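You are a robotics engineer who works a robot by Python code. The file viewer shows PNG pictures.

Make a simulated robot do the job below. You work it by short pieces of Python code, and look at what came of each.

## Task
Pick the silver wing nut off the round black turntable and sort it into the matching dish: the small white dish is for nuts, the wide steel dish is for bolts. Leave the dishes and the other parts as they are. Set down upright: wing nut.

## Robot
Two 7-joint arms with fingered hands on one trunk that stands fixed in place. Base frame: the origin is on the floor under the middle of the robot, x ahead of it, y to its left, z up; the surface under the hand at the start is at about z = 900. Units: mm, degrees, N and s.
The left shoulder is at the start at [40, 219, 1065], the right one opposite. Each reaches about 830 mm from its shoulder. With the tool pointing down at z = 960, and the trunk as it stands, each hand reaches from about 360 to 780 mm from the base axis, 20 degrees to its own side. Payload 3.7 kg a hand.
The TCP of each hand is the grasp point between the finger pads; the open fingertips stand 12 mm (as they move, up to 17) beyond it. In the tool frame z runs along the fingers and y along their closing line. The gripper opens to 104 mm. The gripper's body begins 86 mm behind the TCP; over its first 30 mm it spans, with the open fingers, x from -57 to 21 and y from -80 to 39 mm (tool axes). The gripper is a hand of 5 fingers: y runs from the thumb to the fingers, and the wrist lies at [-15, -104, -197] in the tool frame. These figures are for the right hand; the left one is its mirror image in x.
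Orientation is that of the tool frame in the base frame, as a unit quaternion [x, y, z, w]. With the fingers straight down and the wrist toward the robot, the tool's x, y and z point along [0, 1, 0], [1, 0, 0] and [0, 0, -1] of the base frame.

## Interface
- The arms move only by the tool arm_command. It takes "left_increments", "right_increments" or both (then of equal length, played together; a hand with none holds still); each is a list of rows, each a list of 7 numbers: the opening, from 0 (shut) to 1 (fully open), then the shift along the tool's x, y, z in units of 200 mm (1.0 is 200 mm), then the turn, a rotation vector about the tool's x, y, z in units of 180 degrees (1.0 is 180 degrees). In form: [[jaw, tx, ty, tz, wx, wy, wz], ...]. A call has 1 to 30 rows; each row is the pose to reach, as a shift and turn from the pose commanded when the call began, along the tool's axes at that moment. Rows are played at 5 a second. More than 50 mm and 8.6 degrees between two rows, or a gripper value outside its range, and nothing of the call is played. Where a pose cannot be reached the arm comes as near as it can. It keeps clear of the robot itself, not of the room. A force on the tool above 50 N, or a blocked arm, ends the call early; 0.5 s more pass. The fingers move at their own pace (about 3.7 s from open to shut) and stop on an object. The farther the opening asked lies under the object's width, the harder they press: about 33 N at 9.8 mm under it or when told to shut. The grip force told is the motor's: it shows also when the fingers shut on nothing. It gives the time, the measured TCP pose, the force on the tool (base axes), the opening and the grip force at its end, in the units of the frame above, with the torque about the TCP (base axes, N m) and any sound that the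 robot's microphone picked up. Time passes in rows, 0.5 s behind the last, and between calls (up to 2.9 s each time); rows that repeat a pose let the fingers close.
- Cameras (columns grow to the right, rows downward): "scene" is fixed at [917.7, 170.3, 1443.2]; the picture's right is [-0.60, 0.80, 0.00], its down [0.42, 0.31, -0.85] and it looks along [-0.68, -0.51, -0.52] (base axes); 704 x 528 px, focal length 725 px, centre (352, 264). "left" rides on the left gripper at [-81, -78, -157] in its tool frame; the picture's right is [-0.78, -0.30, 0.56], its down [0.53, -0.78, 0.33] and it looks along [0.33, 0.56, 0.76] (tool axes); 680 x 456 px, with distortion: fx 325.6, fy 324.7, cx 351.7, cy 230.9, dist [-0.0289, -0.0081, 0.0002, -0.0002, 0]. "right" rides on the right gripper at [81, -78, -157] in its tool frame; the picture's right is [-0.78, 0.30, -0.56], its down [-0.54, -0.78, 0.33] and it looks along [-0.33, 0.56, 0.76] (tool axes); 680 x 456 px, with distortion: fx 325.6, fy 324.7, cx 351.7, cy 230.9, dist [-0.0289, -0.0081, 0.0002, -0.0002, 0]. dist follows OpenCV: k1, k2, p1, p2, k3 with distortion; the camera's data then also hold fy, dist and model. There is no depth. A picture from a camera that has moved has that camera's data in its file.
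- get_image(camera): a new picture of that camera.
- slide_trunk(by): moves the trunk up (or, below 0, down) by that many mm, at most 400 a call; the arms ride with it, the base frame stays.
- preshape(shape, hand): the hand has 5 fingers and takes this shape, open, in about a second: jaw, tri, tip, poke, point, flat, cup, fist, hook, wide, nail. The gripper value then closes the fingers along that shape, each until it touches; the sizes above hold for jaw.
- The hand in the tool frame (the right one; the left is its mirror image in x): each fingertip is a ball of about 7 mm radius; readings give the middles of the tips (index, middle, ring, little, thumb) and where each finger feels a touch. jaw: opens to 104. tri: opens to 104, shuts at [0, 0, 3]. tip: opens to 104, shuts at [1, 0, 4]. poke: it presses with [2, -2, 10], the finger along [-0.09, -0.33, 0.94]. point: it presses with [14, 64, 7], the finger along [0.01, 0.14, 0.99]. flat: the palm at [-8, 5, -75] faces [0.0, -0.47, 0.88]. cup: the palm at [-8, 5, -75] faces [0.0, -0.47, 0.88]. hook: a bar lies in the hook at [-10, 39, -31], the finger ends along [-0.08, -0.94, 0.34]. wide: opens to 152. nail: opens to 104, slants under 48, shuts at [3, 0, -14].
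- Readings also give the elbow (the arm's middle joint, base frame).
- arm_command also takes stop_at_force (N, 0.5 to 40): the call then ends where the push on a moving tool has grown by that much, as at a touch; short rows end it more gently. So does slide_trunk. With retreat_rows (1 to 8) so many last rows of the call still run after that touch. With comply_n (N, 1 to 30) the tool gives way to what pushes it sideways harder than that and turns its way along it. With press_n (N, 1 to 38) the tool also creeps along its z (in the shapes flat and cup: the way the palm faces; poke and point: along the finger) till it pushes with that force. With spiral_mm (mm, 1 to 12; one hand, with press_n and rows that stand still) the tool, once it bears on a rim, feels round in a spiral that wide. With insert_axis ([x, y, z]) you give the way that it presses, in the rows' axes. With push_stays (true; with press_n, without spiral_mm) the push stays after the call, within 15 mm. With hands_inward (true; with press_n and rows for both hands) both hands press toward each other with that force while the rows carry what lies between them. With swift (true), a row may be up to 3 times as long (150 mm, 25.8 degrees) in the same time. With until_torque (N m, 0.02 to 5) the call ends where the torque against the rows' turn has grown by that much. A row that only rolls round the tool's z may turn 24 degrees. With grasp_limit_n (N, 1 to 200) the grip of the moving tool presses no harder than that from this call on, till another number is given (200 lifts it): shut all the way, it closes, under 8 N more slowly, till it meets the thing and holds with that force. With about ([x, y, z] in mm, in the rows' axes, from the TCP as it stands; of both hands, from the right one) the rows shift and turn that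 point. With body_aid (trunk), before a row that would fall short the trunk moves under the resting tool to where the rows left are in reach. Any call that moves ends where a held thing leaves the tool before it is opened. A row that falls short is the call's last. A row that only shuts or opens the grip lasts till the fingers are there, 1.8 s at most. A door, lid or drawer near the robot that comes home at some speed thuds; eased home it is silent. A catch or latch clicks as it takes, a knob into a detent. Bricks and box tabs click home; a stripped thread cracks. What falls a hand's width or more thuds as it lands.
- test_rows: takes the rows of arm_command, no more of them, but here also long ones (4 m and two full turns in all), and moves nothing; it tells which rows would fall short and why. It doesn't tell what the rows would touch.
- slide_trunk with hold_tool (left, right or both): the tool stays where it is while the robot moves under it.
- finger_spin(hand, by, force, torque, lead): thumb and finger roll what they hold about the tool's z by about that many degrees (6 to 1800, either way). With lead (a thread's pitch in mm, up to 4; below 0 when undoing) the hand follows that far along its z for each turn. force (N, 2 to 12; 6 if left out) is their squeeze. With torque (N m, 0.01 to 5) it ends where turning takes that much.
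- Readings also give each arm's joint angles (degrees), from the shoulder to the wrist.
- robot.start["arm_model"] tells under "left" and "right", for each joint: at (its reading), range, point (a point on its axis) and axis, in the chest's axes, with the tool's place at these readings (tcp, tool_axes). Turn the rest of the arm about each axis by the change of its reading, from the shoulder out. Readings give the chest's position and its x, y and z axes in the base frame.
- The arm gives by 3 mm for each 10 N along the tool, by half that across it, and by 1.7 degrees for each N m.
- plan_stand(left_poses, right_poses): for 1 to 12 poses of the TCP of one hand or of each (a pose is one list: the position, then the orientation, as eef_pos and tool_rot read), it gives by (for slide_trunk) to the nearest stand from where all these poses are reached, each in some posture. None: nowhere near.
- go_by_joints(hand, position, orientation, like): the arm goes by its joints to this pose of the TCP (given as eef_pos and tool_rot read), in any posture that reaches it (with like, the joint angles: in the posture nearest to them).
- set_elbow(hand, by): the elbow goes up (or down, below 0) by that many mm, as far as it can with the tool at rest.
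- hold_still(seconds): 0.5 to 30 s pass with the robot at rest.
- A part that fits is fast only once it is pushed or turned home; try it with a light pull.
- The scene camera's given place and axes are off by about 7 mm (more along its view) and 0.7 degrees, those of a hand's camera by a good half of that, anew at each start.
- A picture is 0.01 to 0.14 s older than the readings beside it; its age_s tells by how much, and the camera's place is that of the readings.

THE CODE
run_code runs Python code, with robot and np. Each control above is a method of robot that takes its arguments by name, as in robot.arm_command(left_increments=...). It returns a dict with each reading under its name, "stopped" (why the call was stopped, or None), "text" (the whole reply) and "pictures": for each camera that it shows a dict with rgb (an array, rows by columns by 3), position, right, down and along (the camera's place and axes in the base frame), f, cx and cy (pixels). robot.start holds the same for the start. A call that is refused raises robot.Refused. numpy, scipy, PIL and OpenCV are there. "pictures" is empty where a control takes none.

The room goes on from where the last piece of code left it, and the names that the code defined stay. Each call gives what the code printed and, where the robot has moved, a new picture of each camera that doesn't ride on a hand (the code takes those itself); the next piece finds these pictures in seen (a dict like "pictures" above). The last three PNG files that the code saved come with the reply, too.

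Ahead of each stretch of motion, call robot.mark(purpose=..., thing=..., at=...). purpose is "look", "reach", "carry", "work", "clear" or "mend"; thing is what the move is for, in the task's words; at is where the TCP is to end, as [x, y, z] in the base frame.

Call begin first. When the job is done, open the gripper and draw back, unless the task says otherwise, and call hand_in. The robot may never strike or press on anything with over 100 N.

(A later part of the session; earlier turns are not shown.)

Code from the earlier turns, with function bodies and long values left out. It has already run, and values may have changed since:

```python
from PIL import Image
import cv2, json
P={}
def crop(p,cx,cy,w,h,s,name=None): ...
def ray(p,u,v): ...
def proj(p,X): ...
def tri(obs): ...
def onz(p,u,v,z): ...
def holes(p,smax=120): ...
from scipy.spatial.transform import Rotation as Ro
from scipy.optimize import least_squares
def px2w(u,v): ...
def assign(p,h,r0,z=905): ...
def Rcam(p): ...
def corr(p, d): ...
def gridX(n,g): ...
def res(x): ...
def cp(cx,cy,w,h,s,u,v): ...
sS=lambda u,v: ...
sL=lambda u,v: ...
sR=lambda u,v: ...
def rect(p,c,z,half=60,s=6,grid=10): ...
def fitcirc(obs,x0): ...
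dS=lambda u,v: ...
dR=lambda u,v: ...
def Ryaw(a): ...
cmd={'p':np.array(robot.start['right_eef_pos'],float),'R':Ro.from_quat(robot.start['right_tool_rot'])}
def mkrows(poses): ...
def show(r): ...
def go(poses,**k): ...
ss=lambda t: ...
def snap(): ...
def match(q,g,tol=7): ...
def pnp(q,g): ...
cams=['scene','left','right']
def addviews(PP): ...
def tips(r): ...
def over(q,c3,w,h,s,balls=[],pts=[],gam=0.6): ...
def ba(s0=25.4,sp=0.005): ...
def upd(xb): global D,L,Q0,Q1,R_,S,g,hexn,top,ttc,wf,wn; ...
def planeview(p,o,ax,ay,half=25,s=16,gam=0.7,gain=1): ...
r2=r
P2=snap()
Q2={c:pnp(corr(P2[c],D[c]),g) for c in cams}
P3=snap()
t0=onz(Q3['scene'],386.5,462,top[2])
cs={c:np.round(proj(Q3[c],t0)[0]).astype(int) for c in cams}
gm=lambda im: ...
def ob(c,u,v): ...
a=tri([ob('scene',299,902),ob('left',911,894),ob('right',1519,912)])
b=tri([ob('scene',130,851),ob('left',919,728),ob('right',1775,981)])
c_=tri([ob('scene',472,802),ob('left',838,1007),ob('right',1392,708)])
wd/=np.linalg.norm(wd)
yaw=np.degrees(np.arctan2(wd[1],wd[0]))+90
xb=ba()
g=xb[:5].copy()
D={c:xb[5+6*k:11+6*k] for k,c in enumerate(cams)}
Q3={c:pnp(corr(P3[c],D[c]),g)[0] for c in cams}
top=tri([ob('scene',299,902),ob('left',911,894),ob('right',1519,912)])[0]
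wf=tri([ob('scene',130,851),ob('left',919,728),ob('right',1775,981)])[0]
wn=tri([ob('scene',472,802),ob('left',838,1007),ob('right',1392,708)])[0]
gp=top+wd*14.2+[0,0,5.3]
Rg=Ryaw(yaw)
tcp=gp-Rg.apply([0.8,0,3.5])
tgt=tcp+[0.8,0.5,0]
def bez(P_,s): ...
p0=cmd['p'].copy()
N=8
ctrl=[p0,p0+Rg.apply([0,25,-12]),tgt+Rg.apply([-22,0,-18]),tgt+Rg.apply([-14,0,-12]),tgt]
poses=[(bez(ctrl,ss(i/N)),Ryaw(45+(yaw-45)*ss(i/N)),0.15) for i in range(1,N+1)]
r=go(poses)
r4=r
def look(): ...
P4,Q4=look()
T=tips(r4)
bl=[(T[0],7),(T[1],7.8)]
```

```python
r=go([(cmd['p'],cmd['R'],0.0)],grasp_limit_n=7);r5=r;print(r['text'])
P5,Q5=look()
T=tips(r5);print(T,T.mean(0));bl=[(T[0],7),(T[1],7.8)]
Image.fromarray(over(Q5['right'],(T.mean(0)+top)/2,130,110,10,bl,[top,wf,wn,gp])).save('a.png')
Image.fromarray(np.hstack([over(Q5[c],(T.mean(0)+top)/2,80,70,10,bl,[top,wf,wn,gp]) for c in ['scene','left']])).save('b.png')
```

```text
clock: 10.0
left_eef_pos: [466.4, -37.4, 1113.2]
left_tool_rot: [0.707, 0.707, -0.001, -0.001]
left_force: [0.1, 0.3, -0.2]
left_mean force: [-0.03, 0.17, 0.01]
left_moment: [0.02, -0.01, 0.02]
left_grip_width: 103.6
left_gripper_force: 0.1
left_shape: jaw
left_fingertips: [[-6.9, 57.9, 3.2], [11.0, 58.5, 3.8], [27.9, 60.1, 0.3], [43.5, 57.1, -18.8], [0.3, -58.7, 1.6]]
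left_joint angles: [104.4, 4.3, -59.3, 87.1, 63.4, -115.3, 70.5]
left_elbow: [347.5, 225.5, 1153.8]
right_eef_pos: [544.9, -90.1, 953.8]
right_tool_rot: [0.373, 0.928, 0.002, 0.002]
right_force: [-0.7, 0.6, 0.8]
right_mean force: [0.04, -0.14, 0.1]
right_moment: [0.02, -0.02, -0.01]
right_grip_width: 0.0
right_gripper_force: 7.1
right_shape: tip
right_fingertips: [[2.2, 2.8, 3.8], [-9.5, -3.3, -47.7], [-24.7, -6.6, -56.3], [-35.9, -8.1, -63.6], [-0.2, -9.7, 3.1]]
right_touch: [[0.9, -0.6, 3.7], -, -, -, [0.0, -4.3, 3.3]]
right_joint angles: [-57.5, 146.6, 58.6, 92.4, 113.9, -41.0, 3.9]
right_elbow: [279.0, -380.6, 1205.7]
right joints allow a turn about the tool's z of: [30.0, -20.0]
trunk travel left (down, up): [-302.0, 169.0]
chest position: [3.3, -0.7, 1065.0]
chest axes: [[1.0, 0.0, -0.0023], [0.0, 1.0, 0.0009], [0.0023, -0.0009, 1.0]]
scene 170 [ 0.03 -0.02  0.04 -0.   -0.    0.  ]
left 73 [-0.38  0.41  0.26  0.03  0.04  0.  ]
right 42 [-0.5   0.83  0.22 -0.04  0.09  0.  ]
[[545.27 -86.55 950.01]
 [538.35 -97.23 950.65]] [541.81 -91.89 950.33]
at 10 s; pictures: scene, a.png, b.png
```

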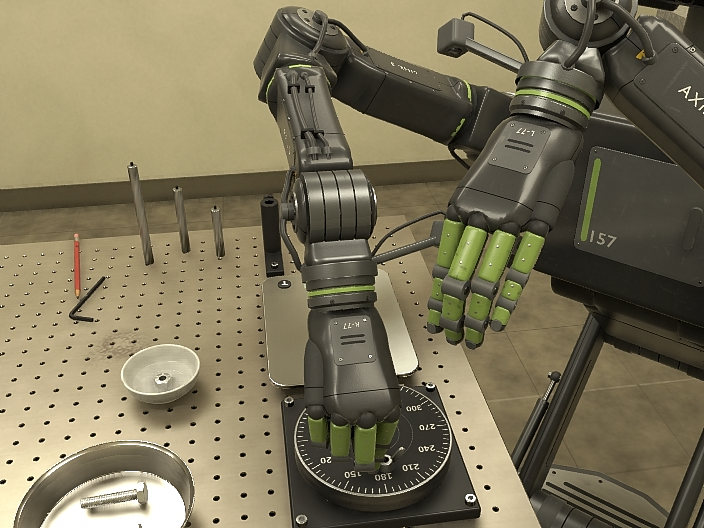

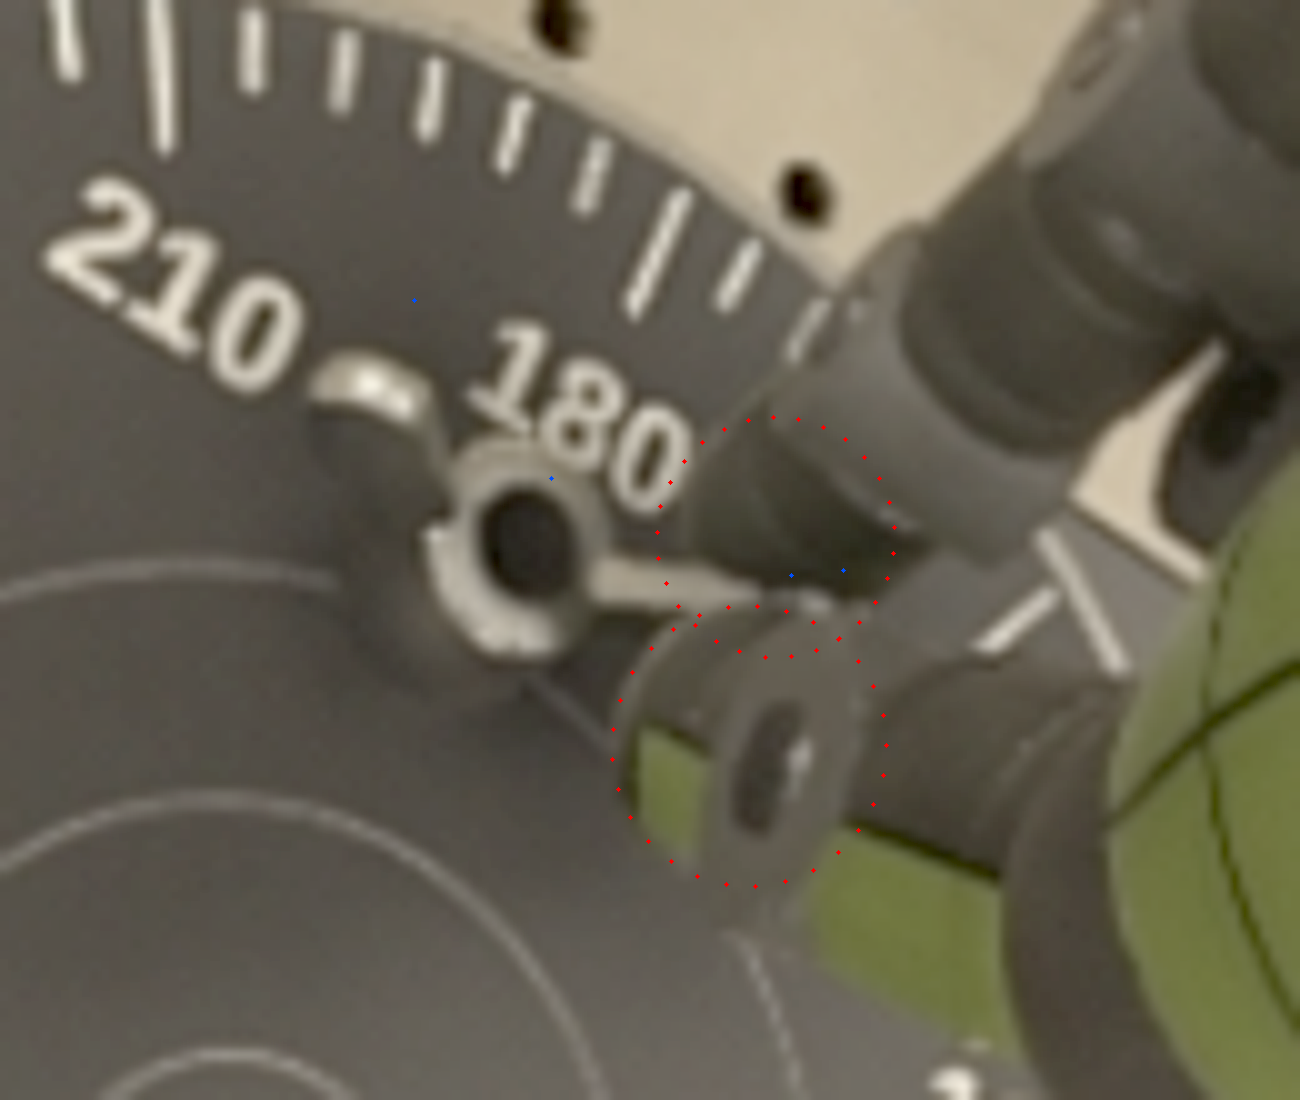

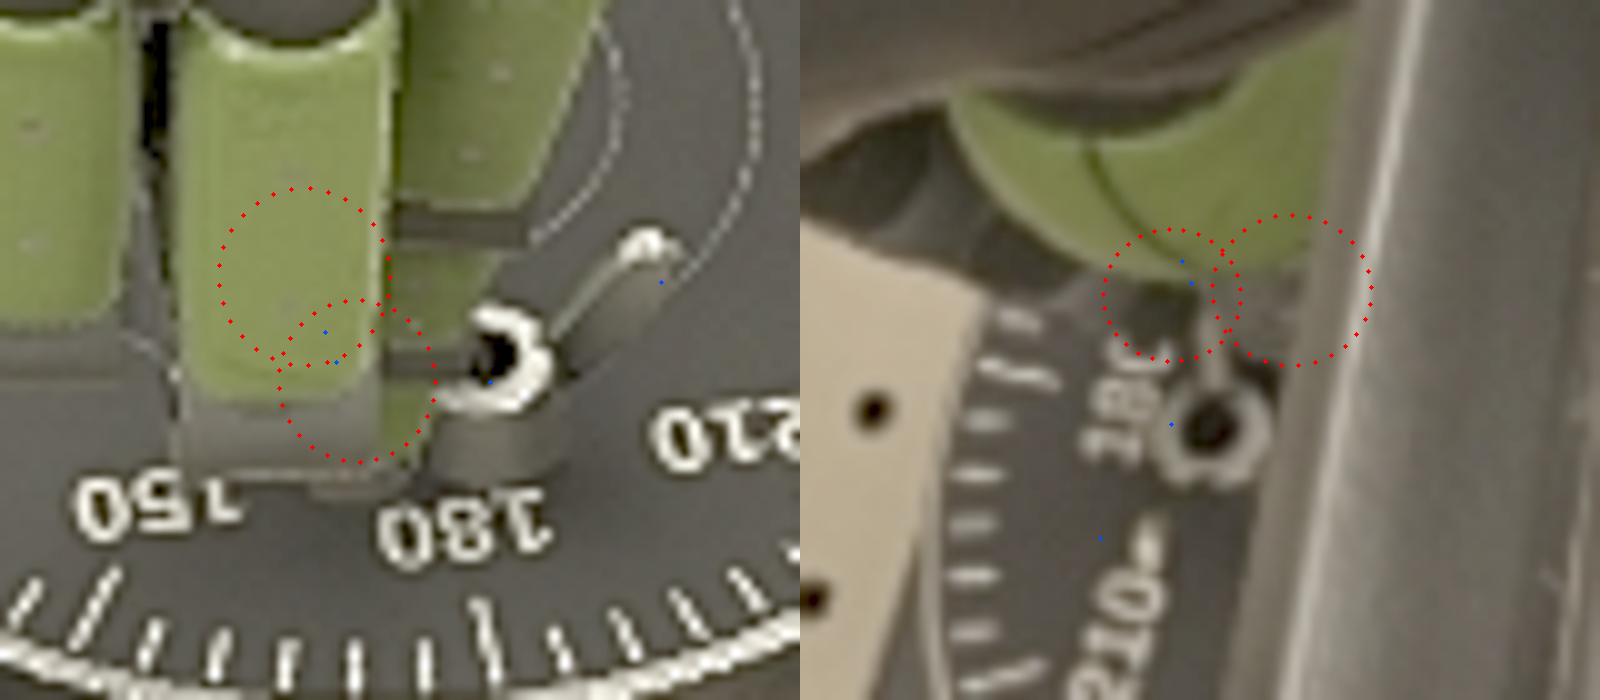

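```python
c3=(T.mean(0)+top)/2
def ob2(q,c3,w,h,s,u,v):
    a,b=np.round(proj(q,c3)[0]).astype(int);return (q,*cp(a,b,w,h,s,u,v))
oR=lambda u,v:ob2(Q5['right'],c3,130,110,10,u,v);oS=lambda u,v:ob2(Q5['scene'],c3,80,70,10,u,v);oL=lambda u,v:ob2(Q5['left'],c3,80,70,10,u-800,v)
h5=tri([oR(527,545),oS(487,357),oL(1212,428)]);n5=tri([oR(385,391),oS(643,243),oL(1150,545)]);print(h5,n5)
def totool(r,X): return Ro.from_quat(r['right_tool_rot']).inv().apply(np.array(X)-r['right_eef_pos'])
print(totool(r5,h5[0]),totool(r5,n5[0]))
up=cmd['p']+[0,-14,26]
robot.mark(purpose='carry',thing='silver wing nut',at=[547,-367,927])
p0=cmd['p'].copy();N=5
r=go([(bez([p0,p0+[0,0,18],up],ss(i/N)),Rg,0.0) for i in range(1,N+1)]);r6=r;show(r);print(r.get('right_touch'))
P6,Q6=look()
T=tips(r6);bl=[(T[0],7),(T[1],7.8)]
def tobase(r,X): return Ro.from_quat(r['right_tool_rot']).apply(X)+r['right_eef_pos']
hT,nT=totool(r5,h5[0]),totool(r5,n5[0])
c3=tobase(r6,hT)
Image.fromarray(over(Q6['right'],c3,130,110,10,bl,[c3,tobase(r6,nT)])).save('a.png')
Image.fromarray(np.hstack([over(Q6[c],c3,80,70,10,bl,[c3,tobase(r6,nT)]) for c in ['scene','left']])).save('b.png')
```

```text
(array([532.1, -82.2, 944.6]), [0.3, 0.8, 0.5]) (array([520.2, -72.5, 954.8]), [0.2, 0.1, 0.1])
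[14.73 -3.2   9.15] [30.01 -4.38 -1.09]
stopped None
clock 11.3
right_eef_pos [544.8, -105.1, 982.2]
right_tool_rot [0.373, 0.928, 0.002, 0.002]
right_force [-0.2, -0.6, 0.2]
right_moment [-0.02, 0.01, -0.02]
right_grip_width 1.0
right_gripper_force 7.2
right_fingertips [[1.6, 5.0, 4.2], [-8.7, -2.1, -58.5], [-25.2, -5.5, -64.8], [-37.5, -6.6, -70.0], [-0.4, -7.6, 2.0]]
right_joint angles [-55.4, 144.5, 60.4, 91.3, 116.7, -45.2, 0.8]
left_eef_pos [466.3, -37.7, 1113.2]
[[0.9, 0.2, 4.6], None, None, None, [0.6, -2.5, 3.6]]
scene 172 [ 0.03 -0.01  0.01 -0.   -0.    0.  ]
left 80 [-0.35  0.41  0.36  0.03  0.04 -0.01]
right 53 [ 0.83  0.46  0.23 -0.02 -0.01 -0.09]
at 11 s; pictures: scene, a.png, b.png
```

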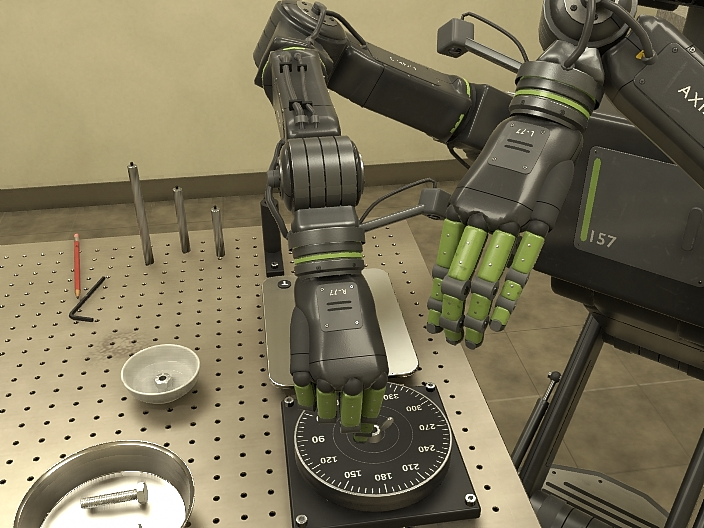

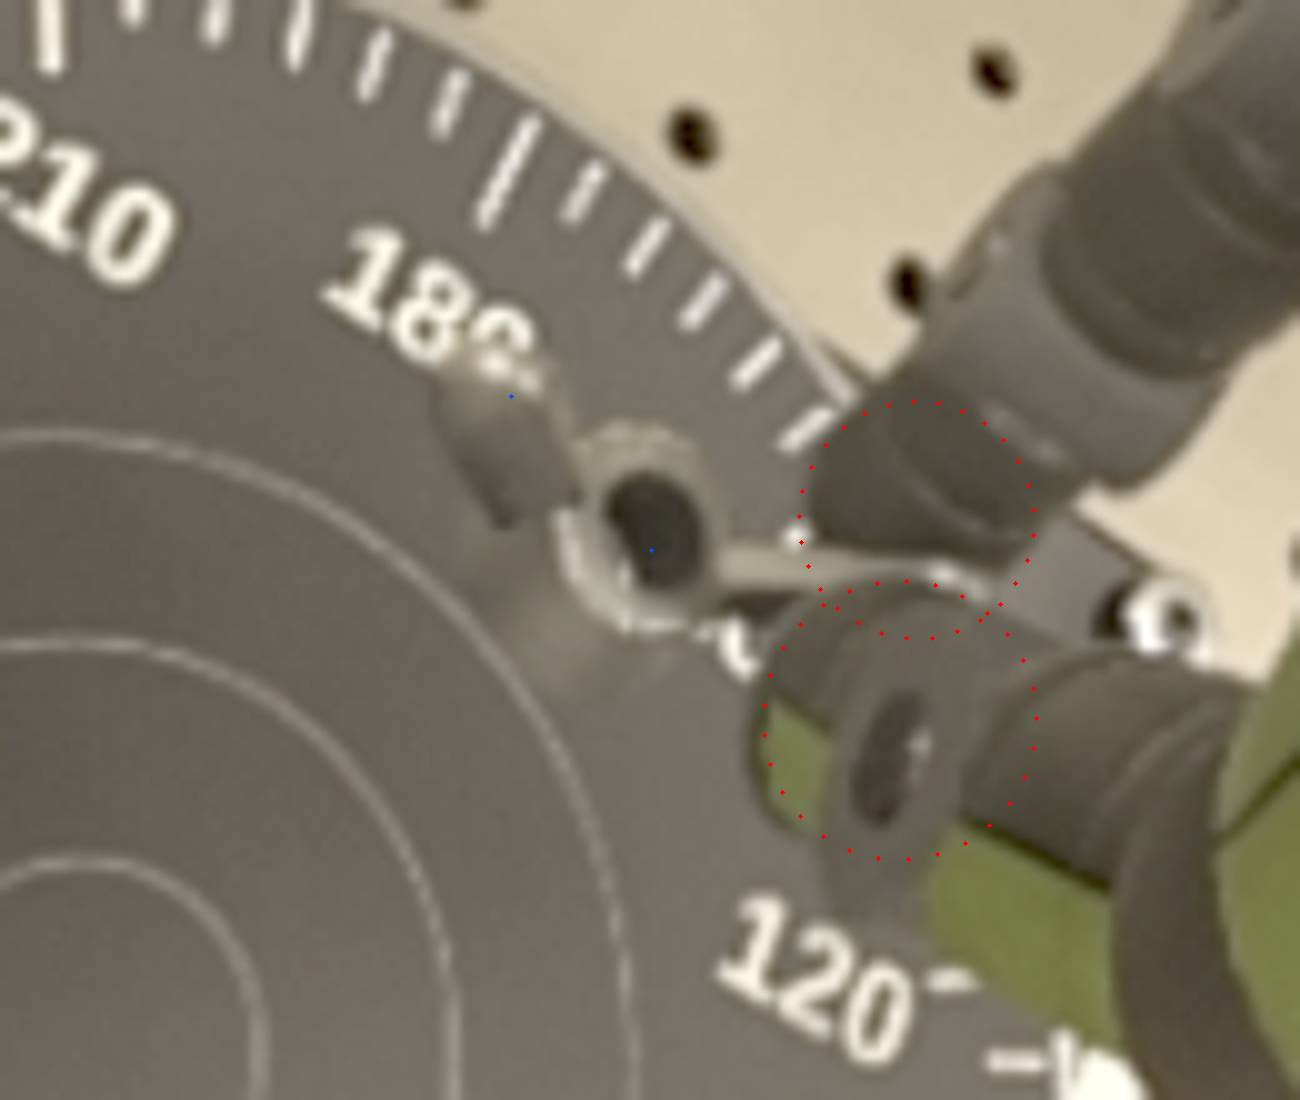

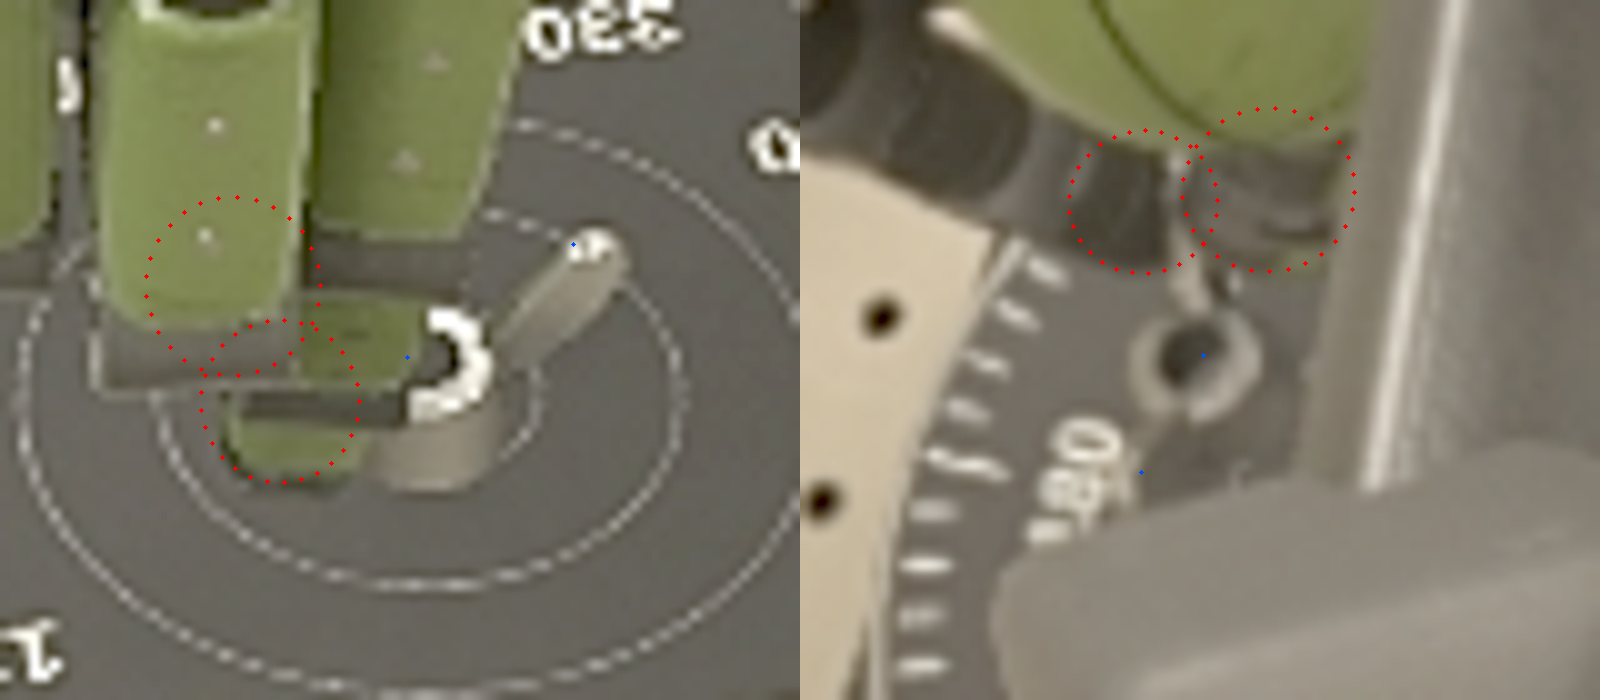

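```python
P7,Q7=look();r7=robot.get_image(camera='right');show(r7)
def wnmodel():
    t=np.linspace(0,2*np.pi,36,endpoint=False)
    circ=lambda r,z:np.stack([r*np.cos(t),r*np.sin(t),np.full(len(t),z)],1)
    pts=[circ(3.35,0),circ(6.3,0),circ(7.7,-8.2)]
    o=np.array([(6.3,0.6),(13.2,8.9),(15.3,10),(17.3,9),(18.2,6.5),(17.6,3.3),(15.5,0.8),(7.3,-4.6)])
    oo=np.vstack([np.linspace(a,b,max(2,int(np.linalg.norm(b-a)/1.2)),endpoint=False) for a,b in zip(o[:-1],o[1:])])
    for s in (1,-1): pts.append(np.stack([s*oo[:,0],0*oo[:,0],oo[:,1]],1))
    return np.vstack(pts)
WM=wnmodel()
Rw0=Ro.from_euler('z',yaw+90,degrees=True)
def enh(q,c3,w,h,s,pts=[],lo=20,hi=170):
    u,v=np.round(proj(q,c3)[0]).astype(int)
    im=np.array(crop(q,u,v,w,h,s)).astype(float);im=(255*np.clip((im-lo)/(hi-lo),0,1)**0.7).astype(np.uint8)
    for X in pts: cv2.circle(im,tuple(np.round((proj(q,X)[0]-[u-w//2,v-h//2]+0.5)*s).astype(int).tolist()),2,(255,0,0),-1)
    return im
Image.fromarray(np.hstack([enh(Q4['right'],top,70,60,12,top+Rw0.apply(WM)),enh(Q3['scene'],top,70,60,12,top+Rw0.apply(WM))])).save('a.png')
Image.fromarray(np.hstack([enh(Q7['right'],c3,70,60,12),enh(Q7['scene'],c3,50,60,12),enh(Q7['left'],c3,40,60,12)])).save('b.png')
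```

```text
scene 174 [ 0.02 -0.01 -0.   -0.   -0.    0.  ]
left 78 [-0.32  0.39  0.33  0.03  0.03 -0.01]
right 53 [ 0.83  0.46  0.23 -0.02 -0.01 -0.09]
stopped None
clock None
right_eef_pos None
right_tool_rot None
right_force None
right_moment None
right_grip_width None
right_gripper_force None
right_fingertips None
right_joint angles None
left_eef_pos None
at 11 s; pictures: a.png, b.png
```

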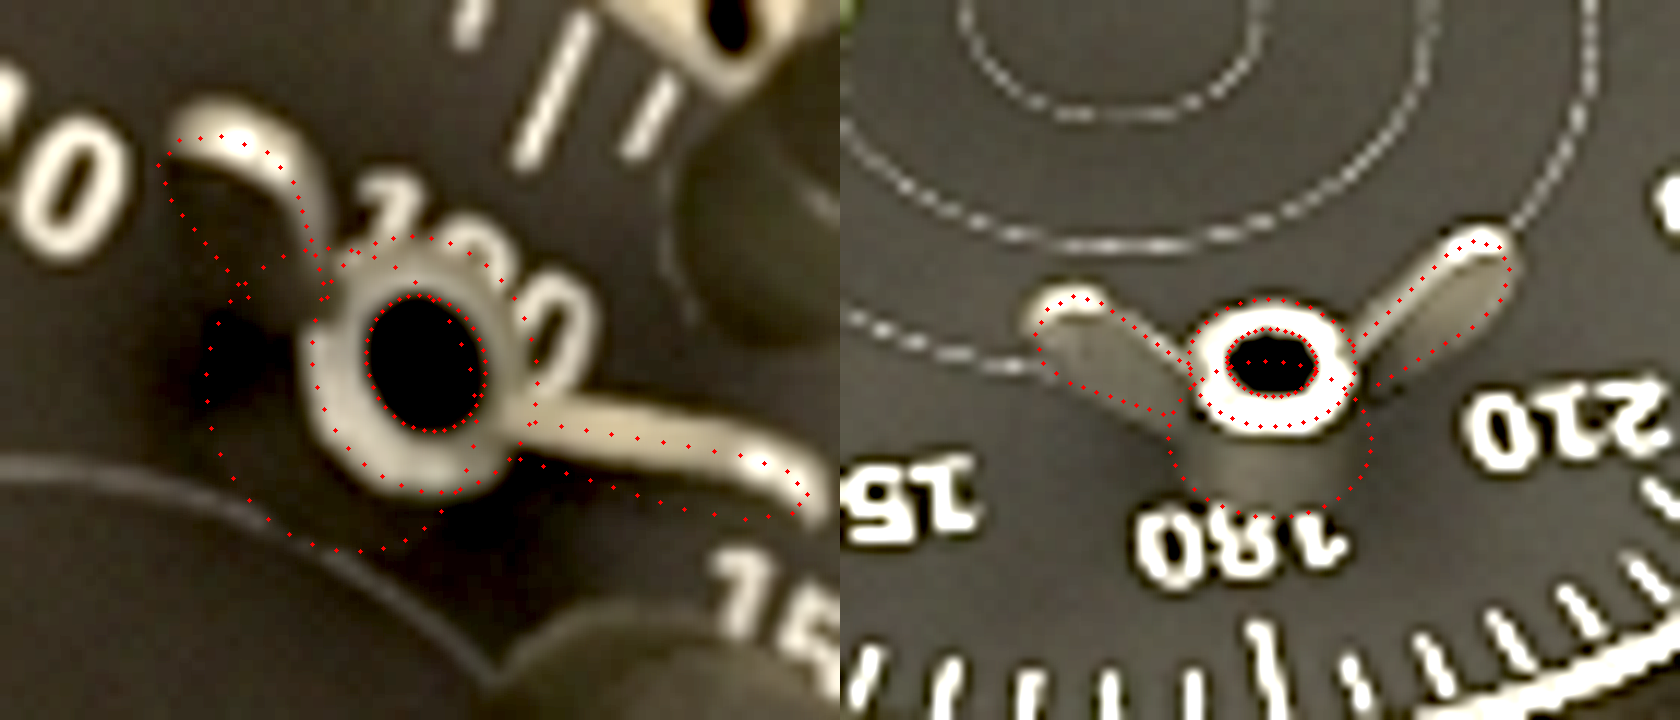

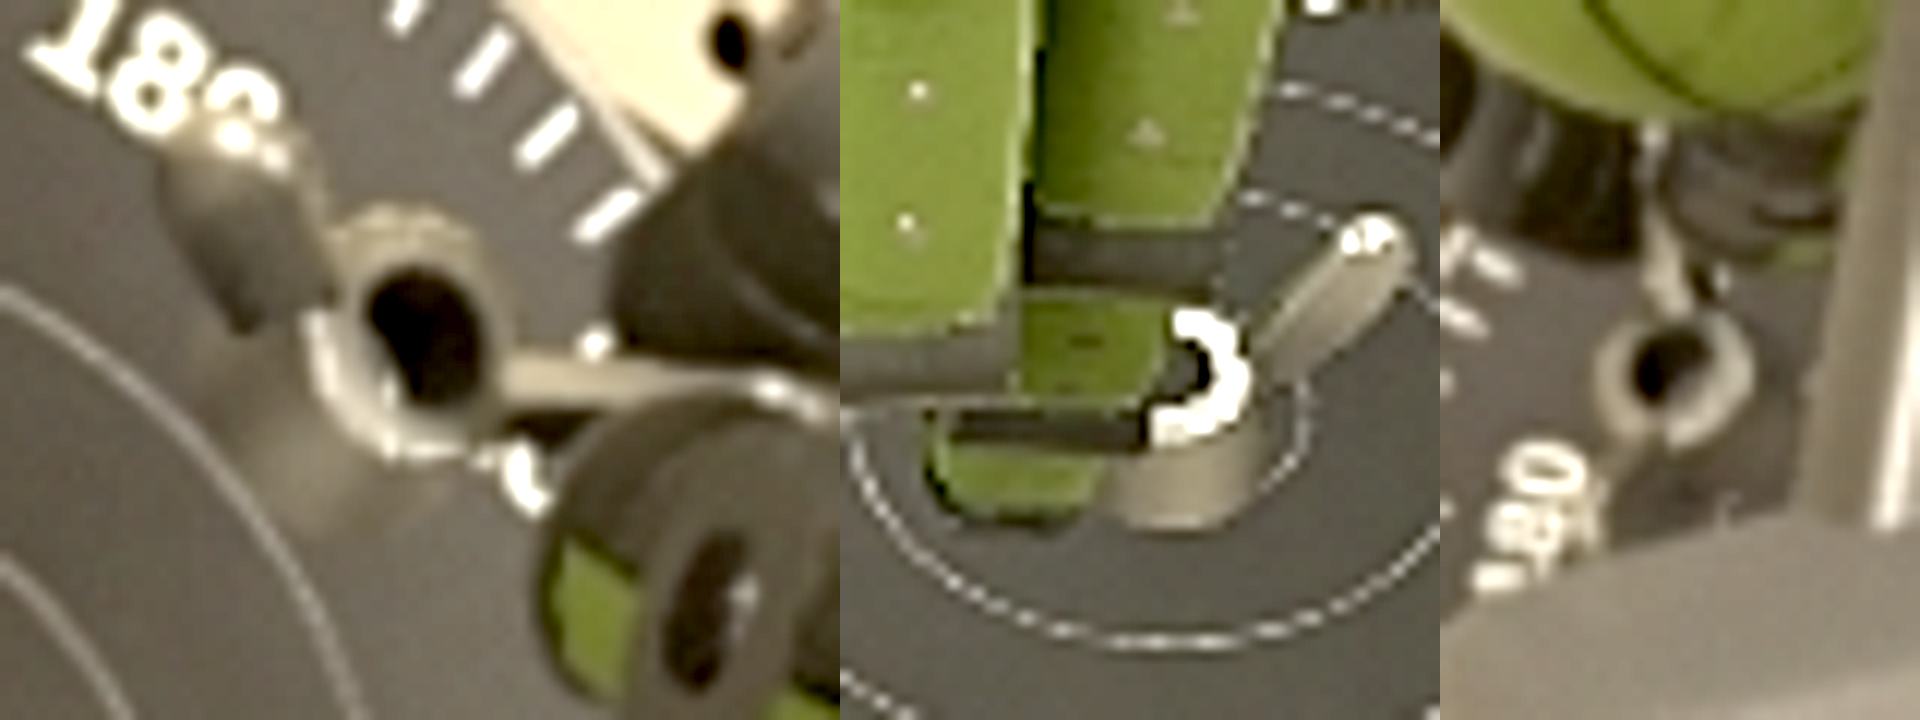

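```python
oR=lambda u,v:ob2(Q7['right'],c3,70,60,12,u,v);oS=lambda u,v:ob2(Q7['scene'],c3,50,60,12,u-840,v);oL=lambda u,v:ob2(Q7['left'],c3,40,60,12,u-1440,v)
def fitwn(ptsobs,baseobs,c0,R0_):
    t=np.linspace(0,2*np.pi,360);B=np.stack([7.5*np.cos(t),7.5*np.sin(t),np.full(360,-8.2)],1)
    def rs(x):
        R=R0_*Ro.from_rotvec(np.radians(x[3:]));o=[]
        for M,(q,u,v),sg in ptsobs: o+=list((proj(q,x[:3]+R.apply(M))[0]-[u,v])/sg)
        for (q,u,v) in baseobs: o.append(np.min(np.linalg.norm(proj(q,x[:3]+R.apply(B))-[u,v],axis=1))/0.6)
        return np.array(o)
    s=least_squares(rs,np.r_[c0,0,0,0]);print(s.x,np.sqrt(np.diag(np.linalg.inv(s.jac.T@s.jac))),s.fun.round(1))
    return s.x[:3],R0_*Ro.from_rotvec(np.radians(s.x[3:]))
O=[0,0,0];Nn=[15.4,0,9.9];Ff=[-15.4,0,9.9]
cw,Rw=fitwn([(O,oR(421,339),.3),(O,oS(1166,373),.6),(O,oL(1670,370),.3),(Nn,oR(240,135),1),(Nn,oS(1372,232),.5),(Nn,oL(1585,520),1.2),(Ff,oR(778,393),1),(Ff,oL(1655,130),1.5)],
 [oS(1175,531),oS(1120,505),oS(1245,500),oR(320,548),oR(190,385),oR(240,500)],c3,Rw0)
Rt6=Ro.from_quat(r6['right_tool_rot'])
hT=totool(r6,cw);RwT=Rt6.inv()*Rw;print(hT,RwT.as_matrix())
Image.fromarray(np.hstack([enh(Q7[c],c3,w,60,12,cw+Rw.apply(WM)) for c,w in [('right',70),('scene',50),('left',40)]])).save('b.png')
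# dish
Q0={c:pnp(corr(P[c],D[c]),g)[0] for c in cams};S,L,R_=[Q0[c] for c in cams]
hexn=tri([(S,*cp(160,374,100,80,10,525,441)),(R_,*cp(280,206,80,60,10,385,315))])[0];print('hex',hexn)
dR2=lambda u,v:(R_,*cp(280,206,70,70,16,u,v))
rim=[dS(*a) for a in [(120,400),(580,106),(890,300),(420,600),(200,552),(700,527),(300,178),(780,152)]]+[dR2(*a) for a in [(143,440),(500,112),(1003,620),(650,955),(330,820),(860,270)]]
print('rim',fitcirc(rim,[557,-360,940,40]))
def fitz(obs,x0):
    s=least_squares(lambda x:[np.linalg.norm(onz(p,u,v,x[0])[:2]-hexn[:2])-x[1] for p,u,v in obs],x0);return s.x,s.fun.round(1)
print('floor',fitz([dR2(*a) for a in [(455,385),(255,560),(735,660),(540,852),(650,480),(300,450),(690,785),(340,765)]],[910,22]))
print('ring',fitz([dR2(*a) for a in [(460,275),(850,640),(700,360),(250,345)]]+[dS(*a) for a in [(620,275),(400,310),(230,500)]],[915,33]))
t=np.linspace(0,2*np.pi,48)
circ=lambda r,z:np.stack([hexn[0]+r*np.cos(t),hexn[1]+r*np.sin(t),np.full(len(t),z)],1)
hc=np.radians(np.arange(15,375,60));HX=np.stack([hexn[0]+9.3*np.cos(hc),hexn[1]+9.3*np.sin(hc),np.full(6,hexn[2]-0.7)],1)
Image.fromarray(np.hstack([enh(q,hexn,w,70,12,np.vstack([circ(22.5,909),circ(40.7,930.7),HX]),lo=90,hi=290) for q,w in [(Q7['scene'],90),(R_,70)]])).save('a.png')
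```

```text
[531.76 -96.14 973.44   7.63  -0.02   6.87] [0.16 0.12 0.25 1.82 1.37 1.32] [-1.6 -0.  -0.6 -0.6  0.6  1.   0.7  0.5 -1.4  1.4  0.3 -0.4  1.1 -0.2 -0.4  1.2  1.8  0.9  1.9  1.5  0.7  1.2]
[15.64 -2.6   8.72] [[ 0.99 -0.12  0.01]
 [-0.12 -0.98  0.14]
 [-0.01 -0.14 -0.99]]
hex [ 557.6 -360.1  917. ]
rim (array([ 557.61, -360.19,  930.98,   40.86]), array([-0.1,  0.5,  0.3,  0.2,  0.8, -0.5,  0.3, -0.4,  0.1, -0.3, -1. ,  0.1, -0.2,  0.1]))
floor (array([908.52,  23.17]), array([ 0.6,  0.3, -0.1, -0.2, -0.5,  0.4, -0.3, -0.2]))
ring (array([914.1 ,  32.55]), array([-0.2, -0.1,  0.5,  0.4, -0.5,  0.4, -0.5]))
at 11 s; pictures: b.png, a.png
```

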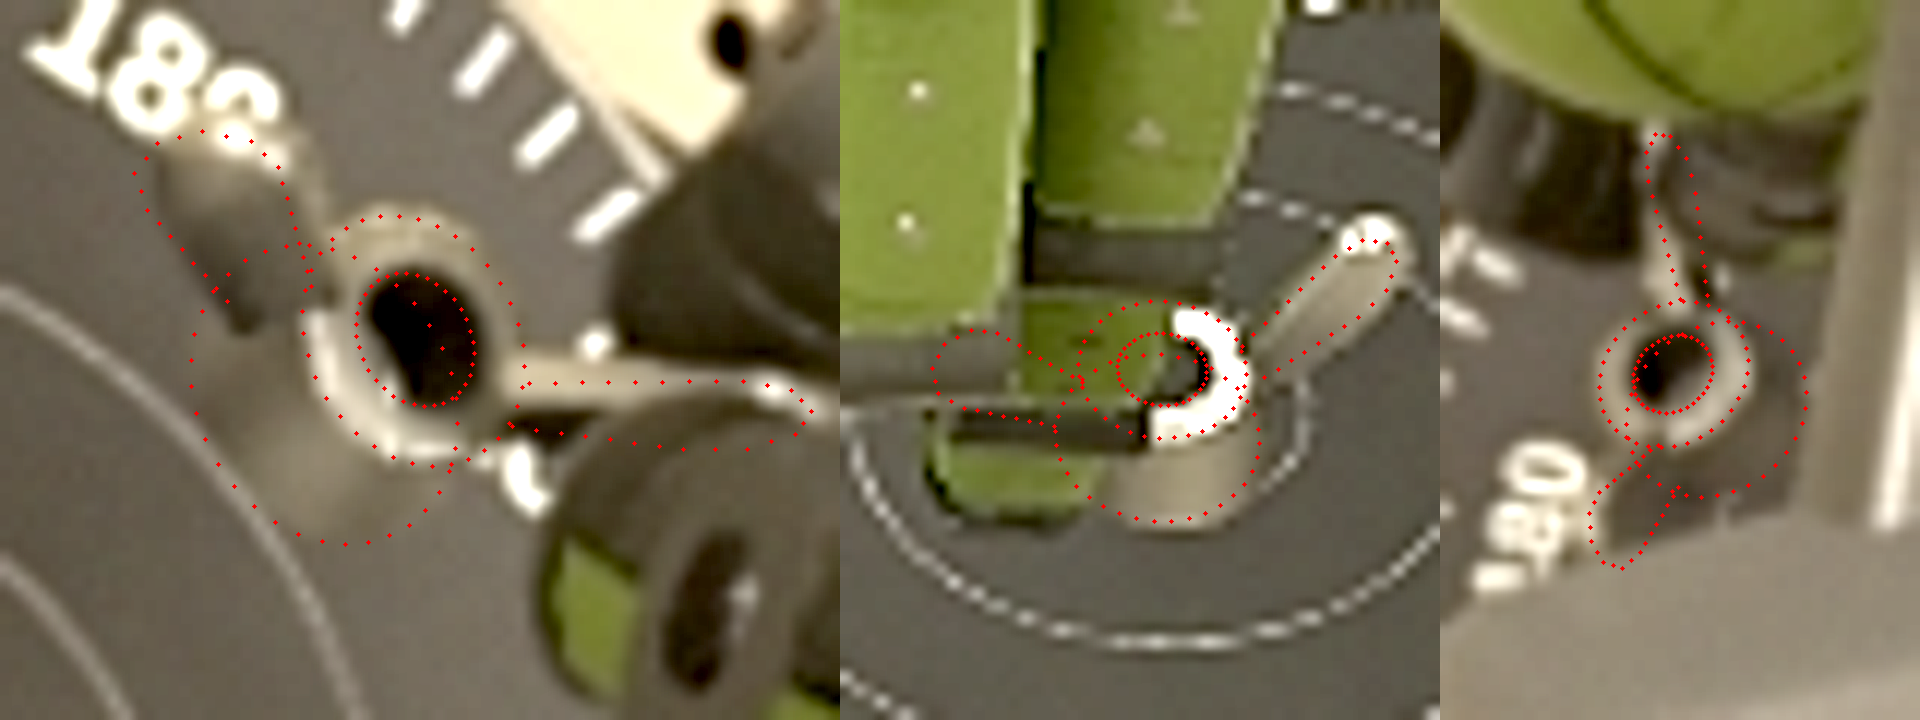

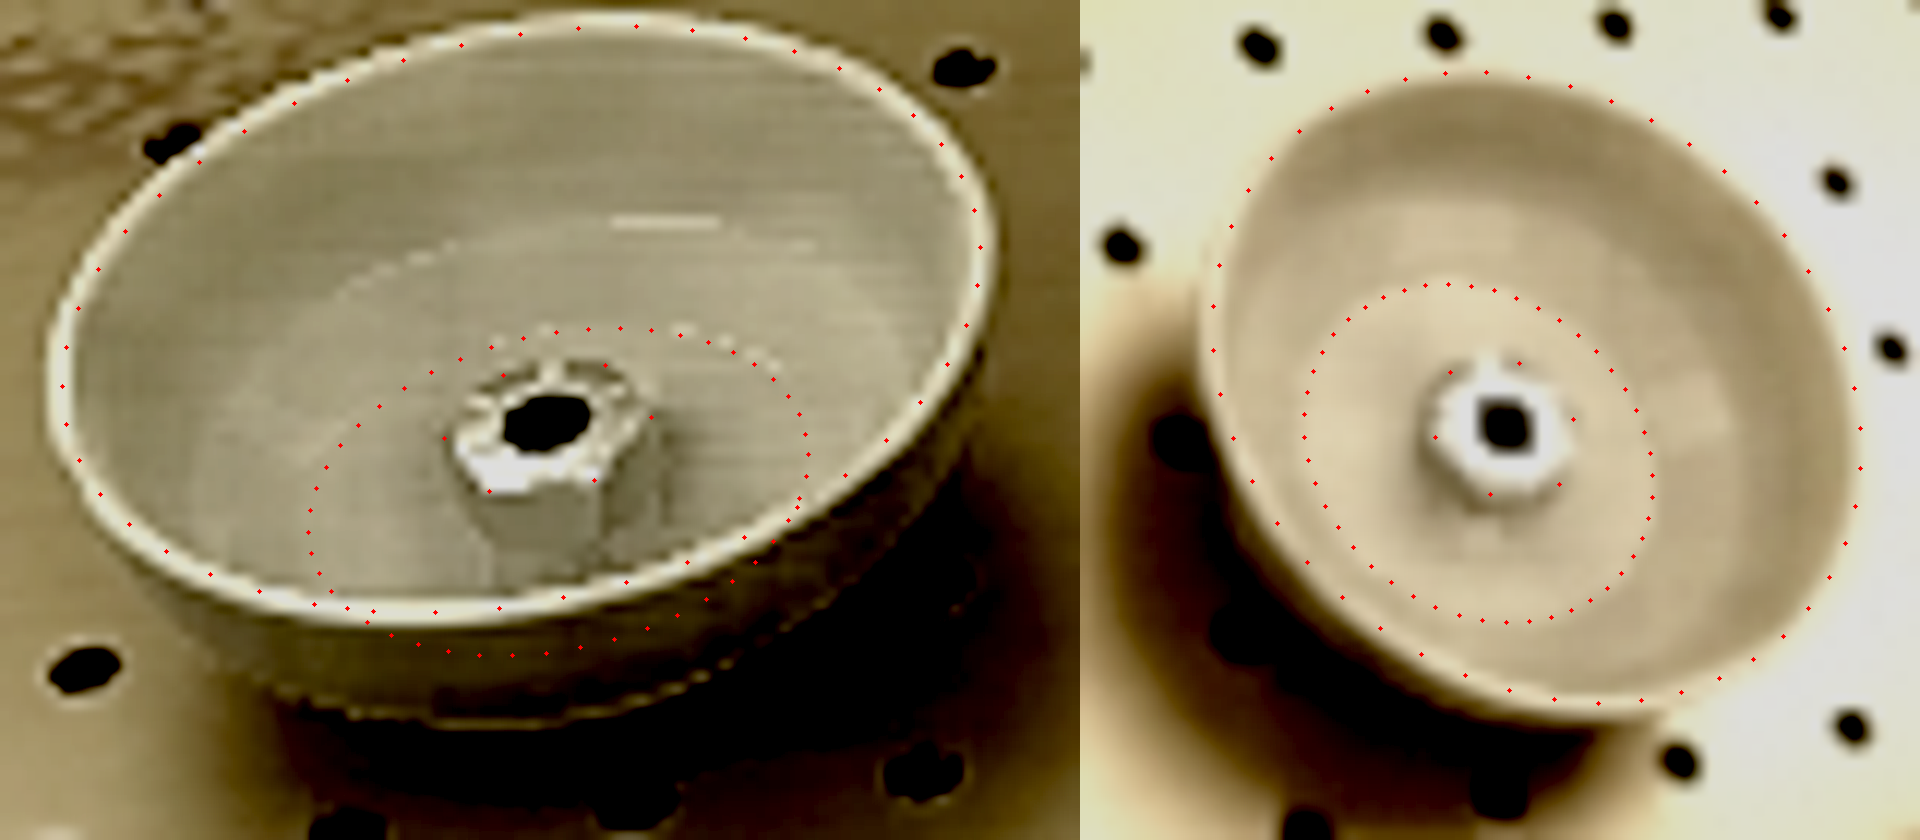

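```python
dc=np.array([557.6,-360.15]);prof=np.array([(0,908.6),(23,908.6),(32.5,914.1),(39.7,931),(42,931)])
def d_dish(X):
    q=np.stack([np.linalg.norm(X[:,:2]-dc,axis=1),X[:,2]],1);d=np.full(len(X),1e9)
    for a,b in zip(prof[:-1],prof[1:]):
        t=np.clip((q-a)@(b-a)/((b-a)@(b-a)),0,1);d=np.minimum(d,np.linalg.norm(q-a-t[:,None]*(b-a),axis=1))
    return np.where((q[:,1]<np.interp(q[:,0],*prof.T))&(q[:,0]<42),-d,d)
def d_hex(X):
    an=np.radians(np.arange(45,405,60));a=((X[:,:2]-dc)@np.stack([np.cos(an),np.sin(an)])).max(1)-8.1;b=X[:,2]-917
    return np.hypot(np.maximum(a,0),np.maximum(b,0))+np.minimum(np.maximum(a,b),0)
def chain(pts): return np.vstack([np.linspace(a,b,12) for a,b in zip(pts[:-1],pts[1:])])
def fing(i,t):
    i=np.array(i);t=np.array(t)
    return chain([i,i+[1.5,10,-11],i+[5,24,-29]]),chain([t,t+[0,-11,-16.5],t+[0,-22,-45]])
Fc=fing([1.6,5,4.2],[-.4,-7.6,2]);Fo=fing([.8,12,3.3],[.4,-13,2.8])
def placepose(az,rad,phi,tin,tw,gap=0):
    # az: direction hub -> dish centre; phi: wing off tangential; tin: lean about the wing axis toward the index; tw: free wing down
    Rn=Ro.from_euler('z',az+90+phi,degrees=True)*Ro.from_euler('xy',[tin,tw],degrees=True)
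    base=np.r_[dc-rad*np.array([np.cos(np.radians(az)),np.sin(np.radians(az))]),908.6]
    c=base+Rn.apply([0,0,8.2])
    for _ in range(5): c[2]-=d_dish(c+Rn.apply(WM)).min()-gap
    Rt=Rn*RwT.inv();p=c-Rt.apply(hT);W=c+Rn.apply(WM)
    o=[c[2]-8.2-908.6,d_hex(W[:108]).min(),d_hex(W[108:]).min()-1.3,d_dish(W[108:]).min()-1]
    for F in (Fc,Fo):
        I,Th=[p+Rt.apply(f) for f in F];o+=[d_hex(I).min()-6.9,d_dish(I).min()-7.5,d_hex(Th).min()-7.9,d_dish(Th).min()-8.4]
    return p,Rt,np.array(o)
print('phi tin tw | baseh hub-hex wing-hex wing-dish | closed: I-hex I-dish T-hex T-dish | open')
for phi in (35,42,48):
  for tin in (-3,0,4):
    for tw in (0,4,7):
        print(phi,tin,tw,placepose(-15,17.5,phi,tin,tw)[2].round(1))
```

```text
phi tin tw | baseh hub-hex wing-hex wing-dish | closed: I-hex I-dish T-hex T-dish | open
35 -3 0 [ 1.6  1.7  3.5  3.   0.8  8.   8.4 -1.5  2.4 10.2 11.5 -6.3]
35 -3 4 [ 1.9  1.8  3.4  2.   1.8  9.3  8.7 -0.6  3.8 11.6 11.5 -5.4]
35 -3 7 [ 2.1  1.8  3.3  1.3  2.7 10.2  8.9  0.1  4.8 12.6 11.6 -4.8]
35 0 0 [ 1.3  1.7  3.3  3.1 -0.   7.4  7.9 -0.1  1.4  9.2 11.1 -4.8]
35 0 4 [ 1.6  1.7  3.1  2.1  1.2  8.7  8.2  0.9  2.9 10.7 11.1 -4. ]
35 0 7 [ 1.8  1.7  3.1  1.4  2.   9.7  8.4  1.5  3.9 11.7 11.2 -3.4]
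35 4 0 [ 0.8  1.7  3.   3.3 -1.   6.6  7.1  1.9  0.2  8.  10.4 -2.8]
35 4 4 [ 1.2  1.7  2.8  2.3  0.3  8.   7.4  2.8  1.7  9.5 10.5 -2. ]
35 4 7 [ 1.5  1.7  2.8  1.6  1.2  9.   7.7  3.5  2.8 10.6 10.6 -1.5]
42 -3 0 [ 1.6  1.7  2.5  2.1  0.2  8.   7.2 -0.5  2.4 10.2 10.6 -5.2]
42 -3 4 [ 1.9  1.7  2.4  1.1  1.5  9.3  7.6  0.4  3.8 11.6 10.7 -4.5]
42 -3 7 [ 2.1  1.8  2.5  0.4  2.5 10.3  8.   1.   4.9 12.7 10.9 -3.9]
42 0 0 [ 1.3  1.7  2.2  2.2 -0.4  7.4  6.7  1.   1.5  9.3 10.1 -3.7]
42 0 4 [ 1.6  1.7  2.1  1.3  1.   8.8  7.1  2.   2.9 10.7 10.3 -3. ]
42 0 7 [ 1.9  1.7  2.3  0.6  2.   9.8  7.5  2.5  4.  11.8 10.5 -2.4]
42 4 0 [ 0.9  1.7  1.9  2.4 -1.2  6.6  5.9  3.1  0.2  8.   9.5 -1.6]
42 4 4 [ 1.3  1.7  1.8  1.4  0.3  8.1  6.4  4.   1.8  9.6  9.7 -0.9]
42 4 7 [ 1.6  1.7  1.9  0.7  1.3  9.1  6.9  4.5  2.9 10.7  9.9 -0.4]
48 -3 0 [ 1.5  1.7  1.5  1.5  0.1  7.9  6.   0.5  2.3 10.1  9.6 -4.4]
48 -3 4 [ 1.9  1.7  1.6  0.5  1.5  9.3  6.6  1.3  3.8 11.6  9.9 -3.6]
48 -3 7 [ 2.1  1.8  1.7 -0.2  2.5 10.3  7.1  1.9  4.9 12.7 10.1 -3. ]
48 0 0 [ 1.3  1.7  1.3  1.6 -0.4  7.4  5.5  2.1  1.5  9.3  9.1 -2.8]
48 0 4 [ 1.7  1.7  1.4  0.6  1.   8.8  6.1  2.9  3.  10.8  9.4 -2. ]
48 0 7 [ 1.9  1.7  1.4 -0.1  2.   9.8  6.6  3.5  4.1 11.9  9.7 -1.5]
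48 4 0 [ 0.9  1.7  1.   1.7 -1.1  6.7  4.8  4.2  0.3  8.1  8.5 -0.6]
48 4 4 [1.4 1.7 1.  0.7 0.3 8.1 5.5 5.1 1.8 9.6 8.9 0.2]
48 4 7 [ 1.7  1.7  1.   0.1  1.4  9.2  6.1  5.6  3.  10.8  9.2  0.6]
at 11 s; pictures: none, as the robot has not moved
```

```python
Fo=fing([.8,10.4,3.3],[.4,-11.4,2.8])
print('phi tin tw | baseh hub-hex wing-hex wing-dish | closed: I-hex I-dish T-hex T-dish | open')
for phi in (30,36,42):
  for tin in (-3,0,3):
    for tw in (4,7):
        print(phi,tin,tw,placepose(-135,17.5,180-phi,tin,tw)[2].round(1))
print()
for phi in (38,42):
  for tin in (2,4,6):
    for tw in (4,7):
        print(phi,tin,tw,placepose(-15,17.3,phi,tin,tw,0.5)[2].round(1))
Image.fromarray(planeview(Q7['right'],tobase(r6,[8.5,0,-20]),Rt6.apply([0,1,0]),Rt6.apply([0,0,-1]),half=50,s=10,gam=0.8,gain=1.8)).save('c.png')
```

```text
phi tin tw | baseh hub-hex wing-hex wing-dish | closed: I-hex I-dish T-hex T-dish | open
30 -3 4 [ 1.2  1.7  3.6  2.9  6.8  6.1 -0.4  7.5 12.1  2.7 -1.9  6. ]
30 -3 7 [ 1.5  1.7  3.5  2.3  7.1  6.7  0.6  8.5 12.3  3.4 -1.   6.9]
30 0 4 [ 1.5  1.7  3.8  2.8  7.4  4.8  0.4  8.3 12.6  1.4 -1.   6.9]
30 0 7 [ 1.8  1.7  3.8  2.1  7.6  5.3  1.4  9.2 12.8  2.  -0.1  7.8]
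30 3 4 [ 1.8  1.7  4.1  2.6  7.9  3.4  1.2  9.  13.1 -0.  -0.1  7.8]
30 3 7 [ 2.   1.7  4.   1.9  8.1  4.   2.1  9.9 13.3  0.7  0.7  8.6]
36 -3 4 [ 1.3  1.7  2.8  2.1  6.   7.2 -0.3  7.6 11.3  3.8 -1.9  6. ]
36 -3 7 [ 1.6  1.7  2.8  1.4  6.4  7.7  0.7  8.6 11.6  4.5 -0.9  7. ]
36 0 4 [ 1.6  1.7  3.   2.   6.6  5.8  0.4  8.3 11.9  2.4 -1.   6.9]
36 0 7 [ 1.8  1.7  3.   1.3  6.9  6.3  1.4  9.3 12.1  3.1 -0.1  7.8]
36 3 4 [ 1.9  1.7  3.2  1.9  7.1  4.4  1.1  9.  12.4  0.9 -0.1  7.8]
36 3 7 [ 2.1  1.8  3.2  1.1  7.4  4.9  2.1 10.  12.6  1.6  0.8  8.7]
42 -3 4 [ 1.4  1.7  1.9  1.4  5.1  8.3 -0.2  7.7 10.4  5.  -1.8  6.1]
42 -3 7 [ 1.6  1.7  2.   0.7  5.7  8.8  0.8  8.7 10.9  5.6 -0.8  7.1]
42 0 4 [ 1.6  1.7  2.1  1.3  5.7  6.9  0.4  8.3 10.9  3.5 -0.9  7. ]
42 0 7 [ 1.9  1.7  2.3  0.6  6.1  7.3  1.5  9.4 11.3  4.1  0.   7.9]
42 3 4 [ 1.9  1.7  2.4  1.1  6.2  5.4  1.1  9.  11.4  2.  -0.1  7.8]
42 3 7 [ 2.1  1.8  2.5  0.4  6.6  5.9  2.1 10.  11.8  2.6  0.8  8.7]

38 2 4 [ 1.9  1.5  2.5  2.2  1.1  8.9  7.5  2.7  2.6 10.4  9.4 -0.8]
38 2 7 [ 2.1  1.5  2.4  1.5  2.1  9.9  7.9  3.4  3.7 11.5  9.6 -0.3]
38 4 4 [1.7 1.5 2.3 2.2 0.7 8.5 7.2 3.7 2.  9.8 9.1 0.2]
38 4 7 [ 2.   1.5  2.3  1.6  1.7  9.5  7.6  4.3  3.1 10.9  9.3  0.7]
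38 6 4 [1.5 1.5 2.1 2.3 0.3 8.1 6.9 4.7 1.5 9.3 8.8 1.2]
38 6 7 [ 1.8  1.5  2.1  1.6  1.3  9.1  7.3  5.3  2.6 10.4  9.   1.7]
42 2 4 [ 1.9  1.5  1.9  1.7  1.1  8.9  7.   3.4  2.6 10.4  8.9 -0.2]
42 2 7 [ 2.2  1.5  2.   1.   2.1  9.9  7.4  3.9  3.7 11.5  9.1  0.3]
42 4 4 [1.7 1.5 1.7 1.8 0.7 8.5 6.6 4.4 2.1 9.9 8.6 0.8]
42 4 7 [ 2.   1.5  1.8  1.1  1.8  9.6  7.1  5.   3.2 11.   8.9  1.3]
42 6 4 [1.6 1.5 1.5 1.8 0.4 8.2 6.3 5.4 1.6 9.4 8.3 1.9]
42 6 7 [ 1.9  1.5  1.7  1.1  1.4  9.2  6.8  6.   2.7 10.5  8.6  2.3]
at 11 s; pictures: c.png
```

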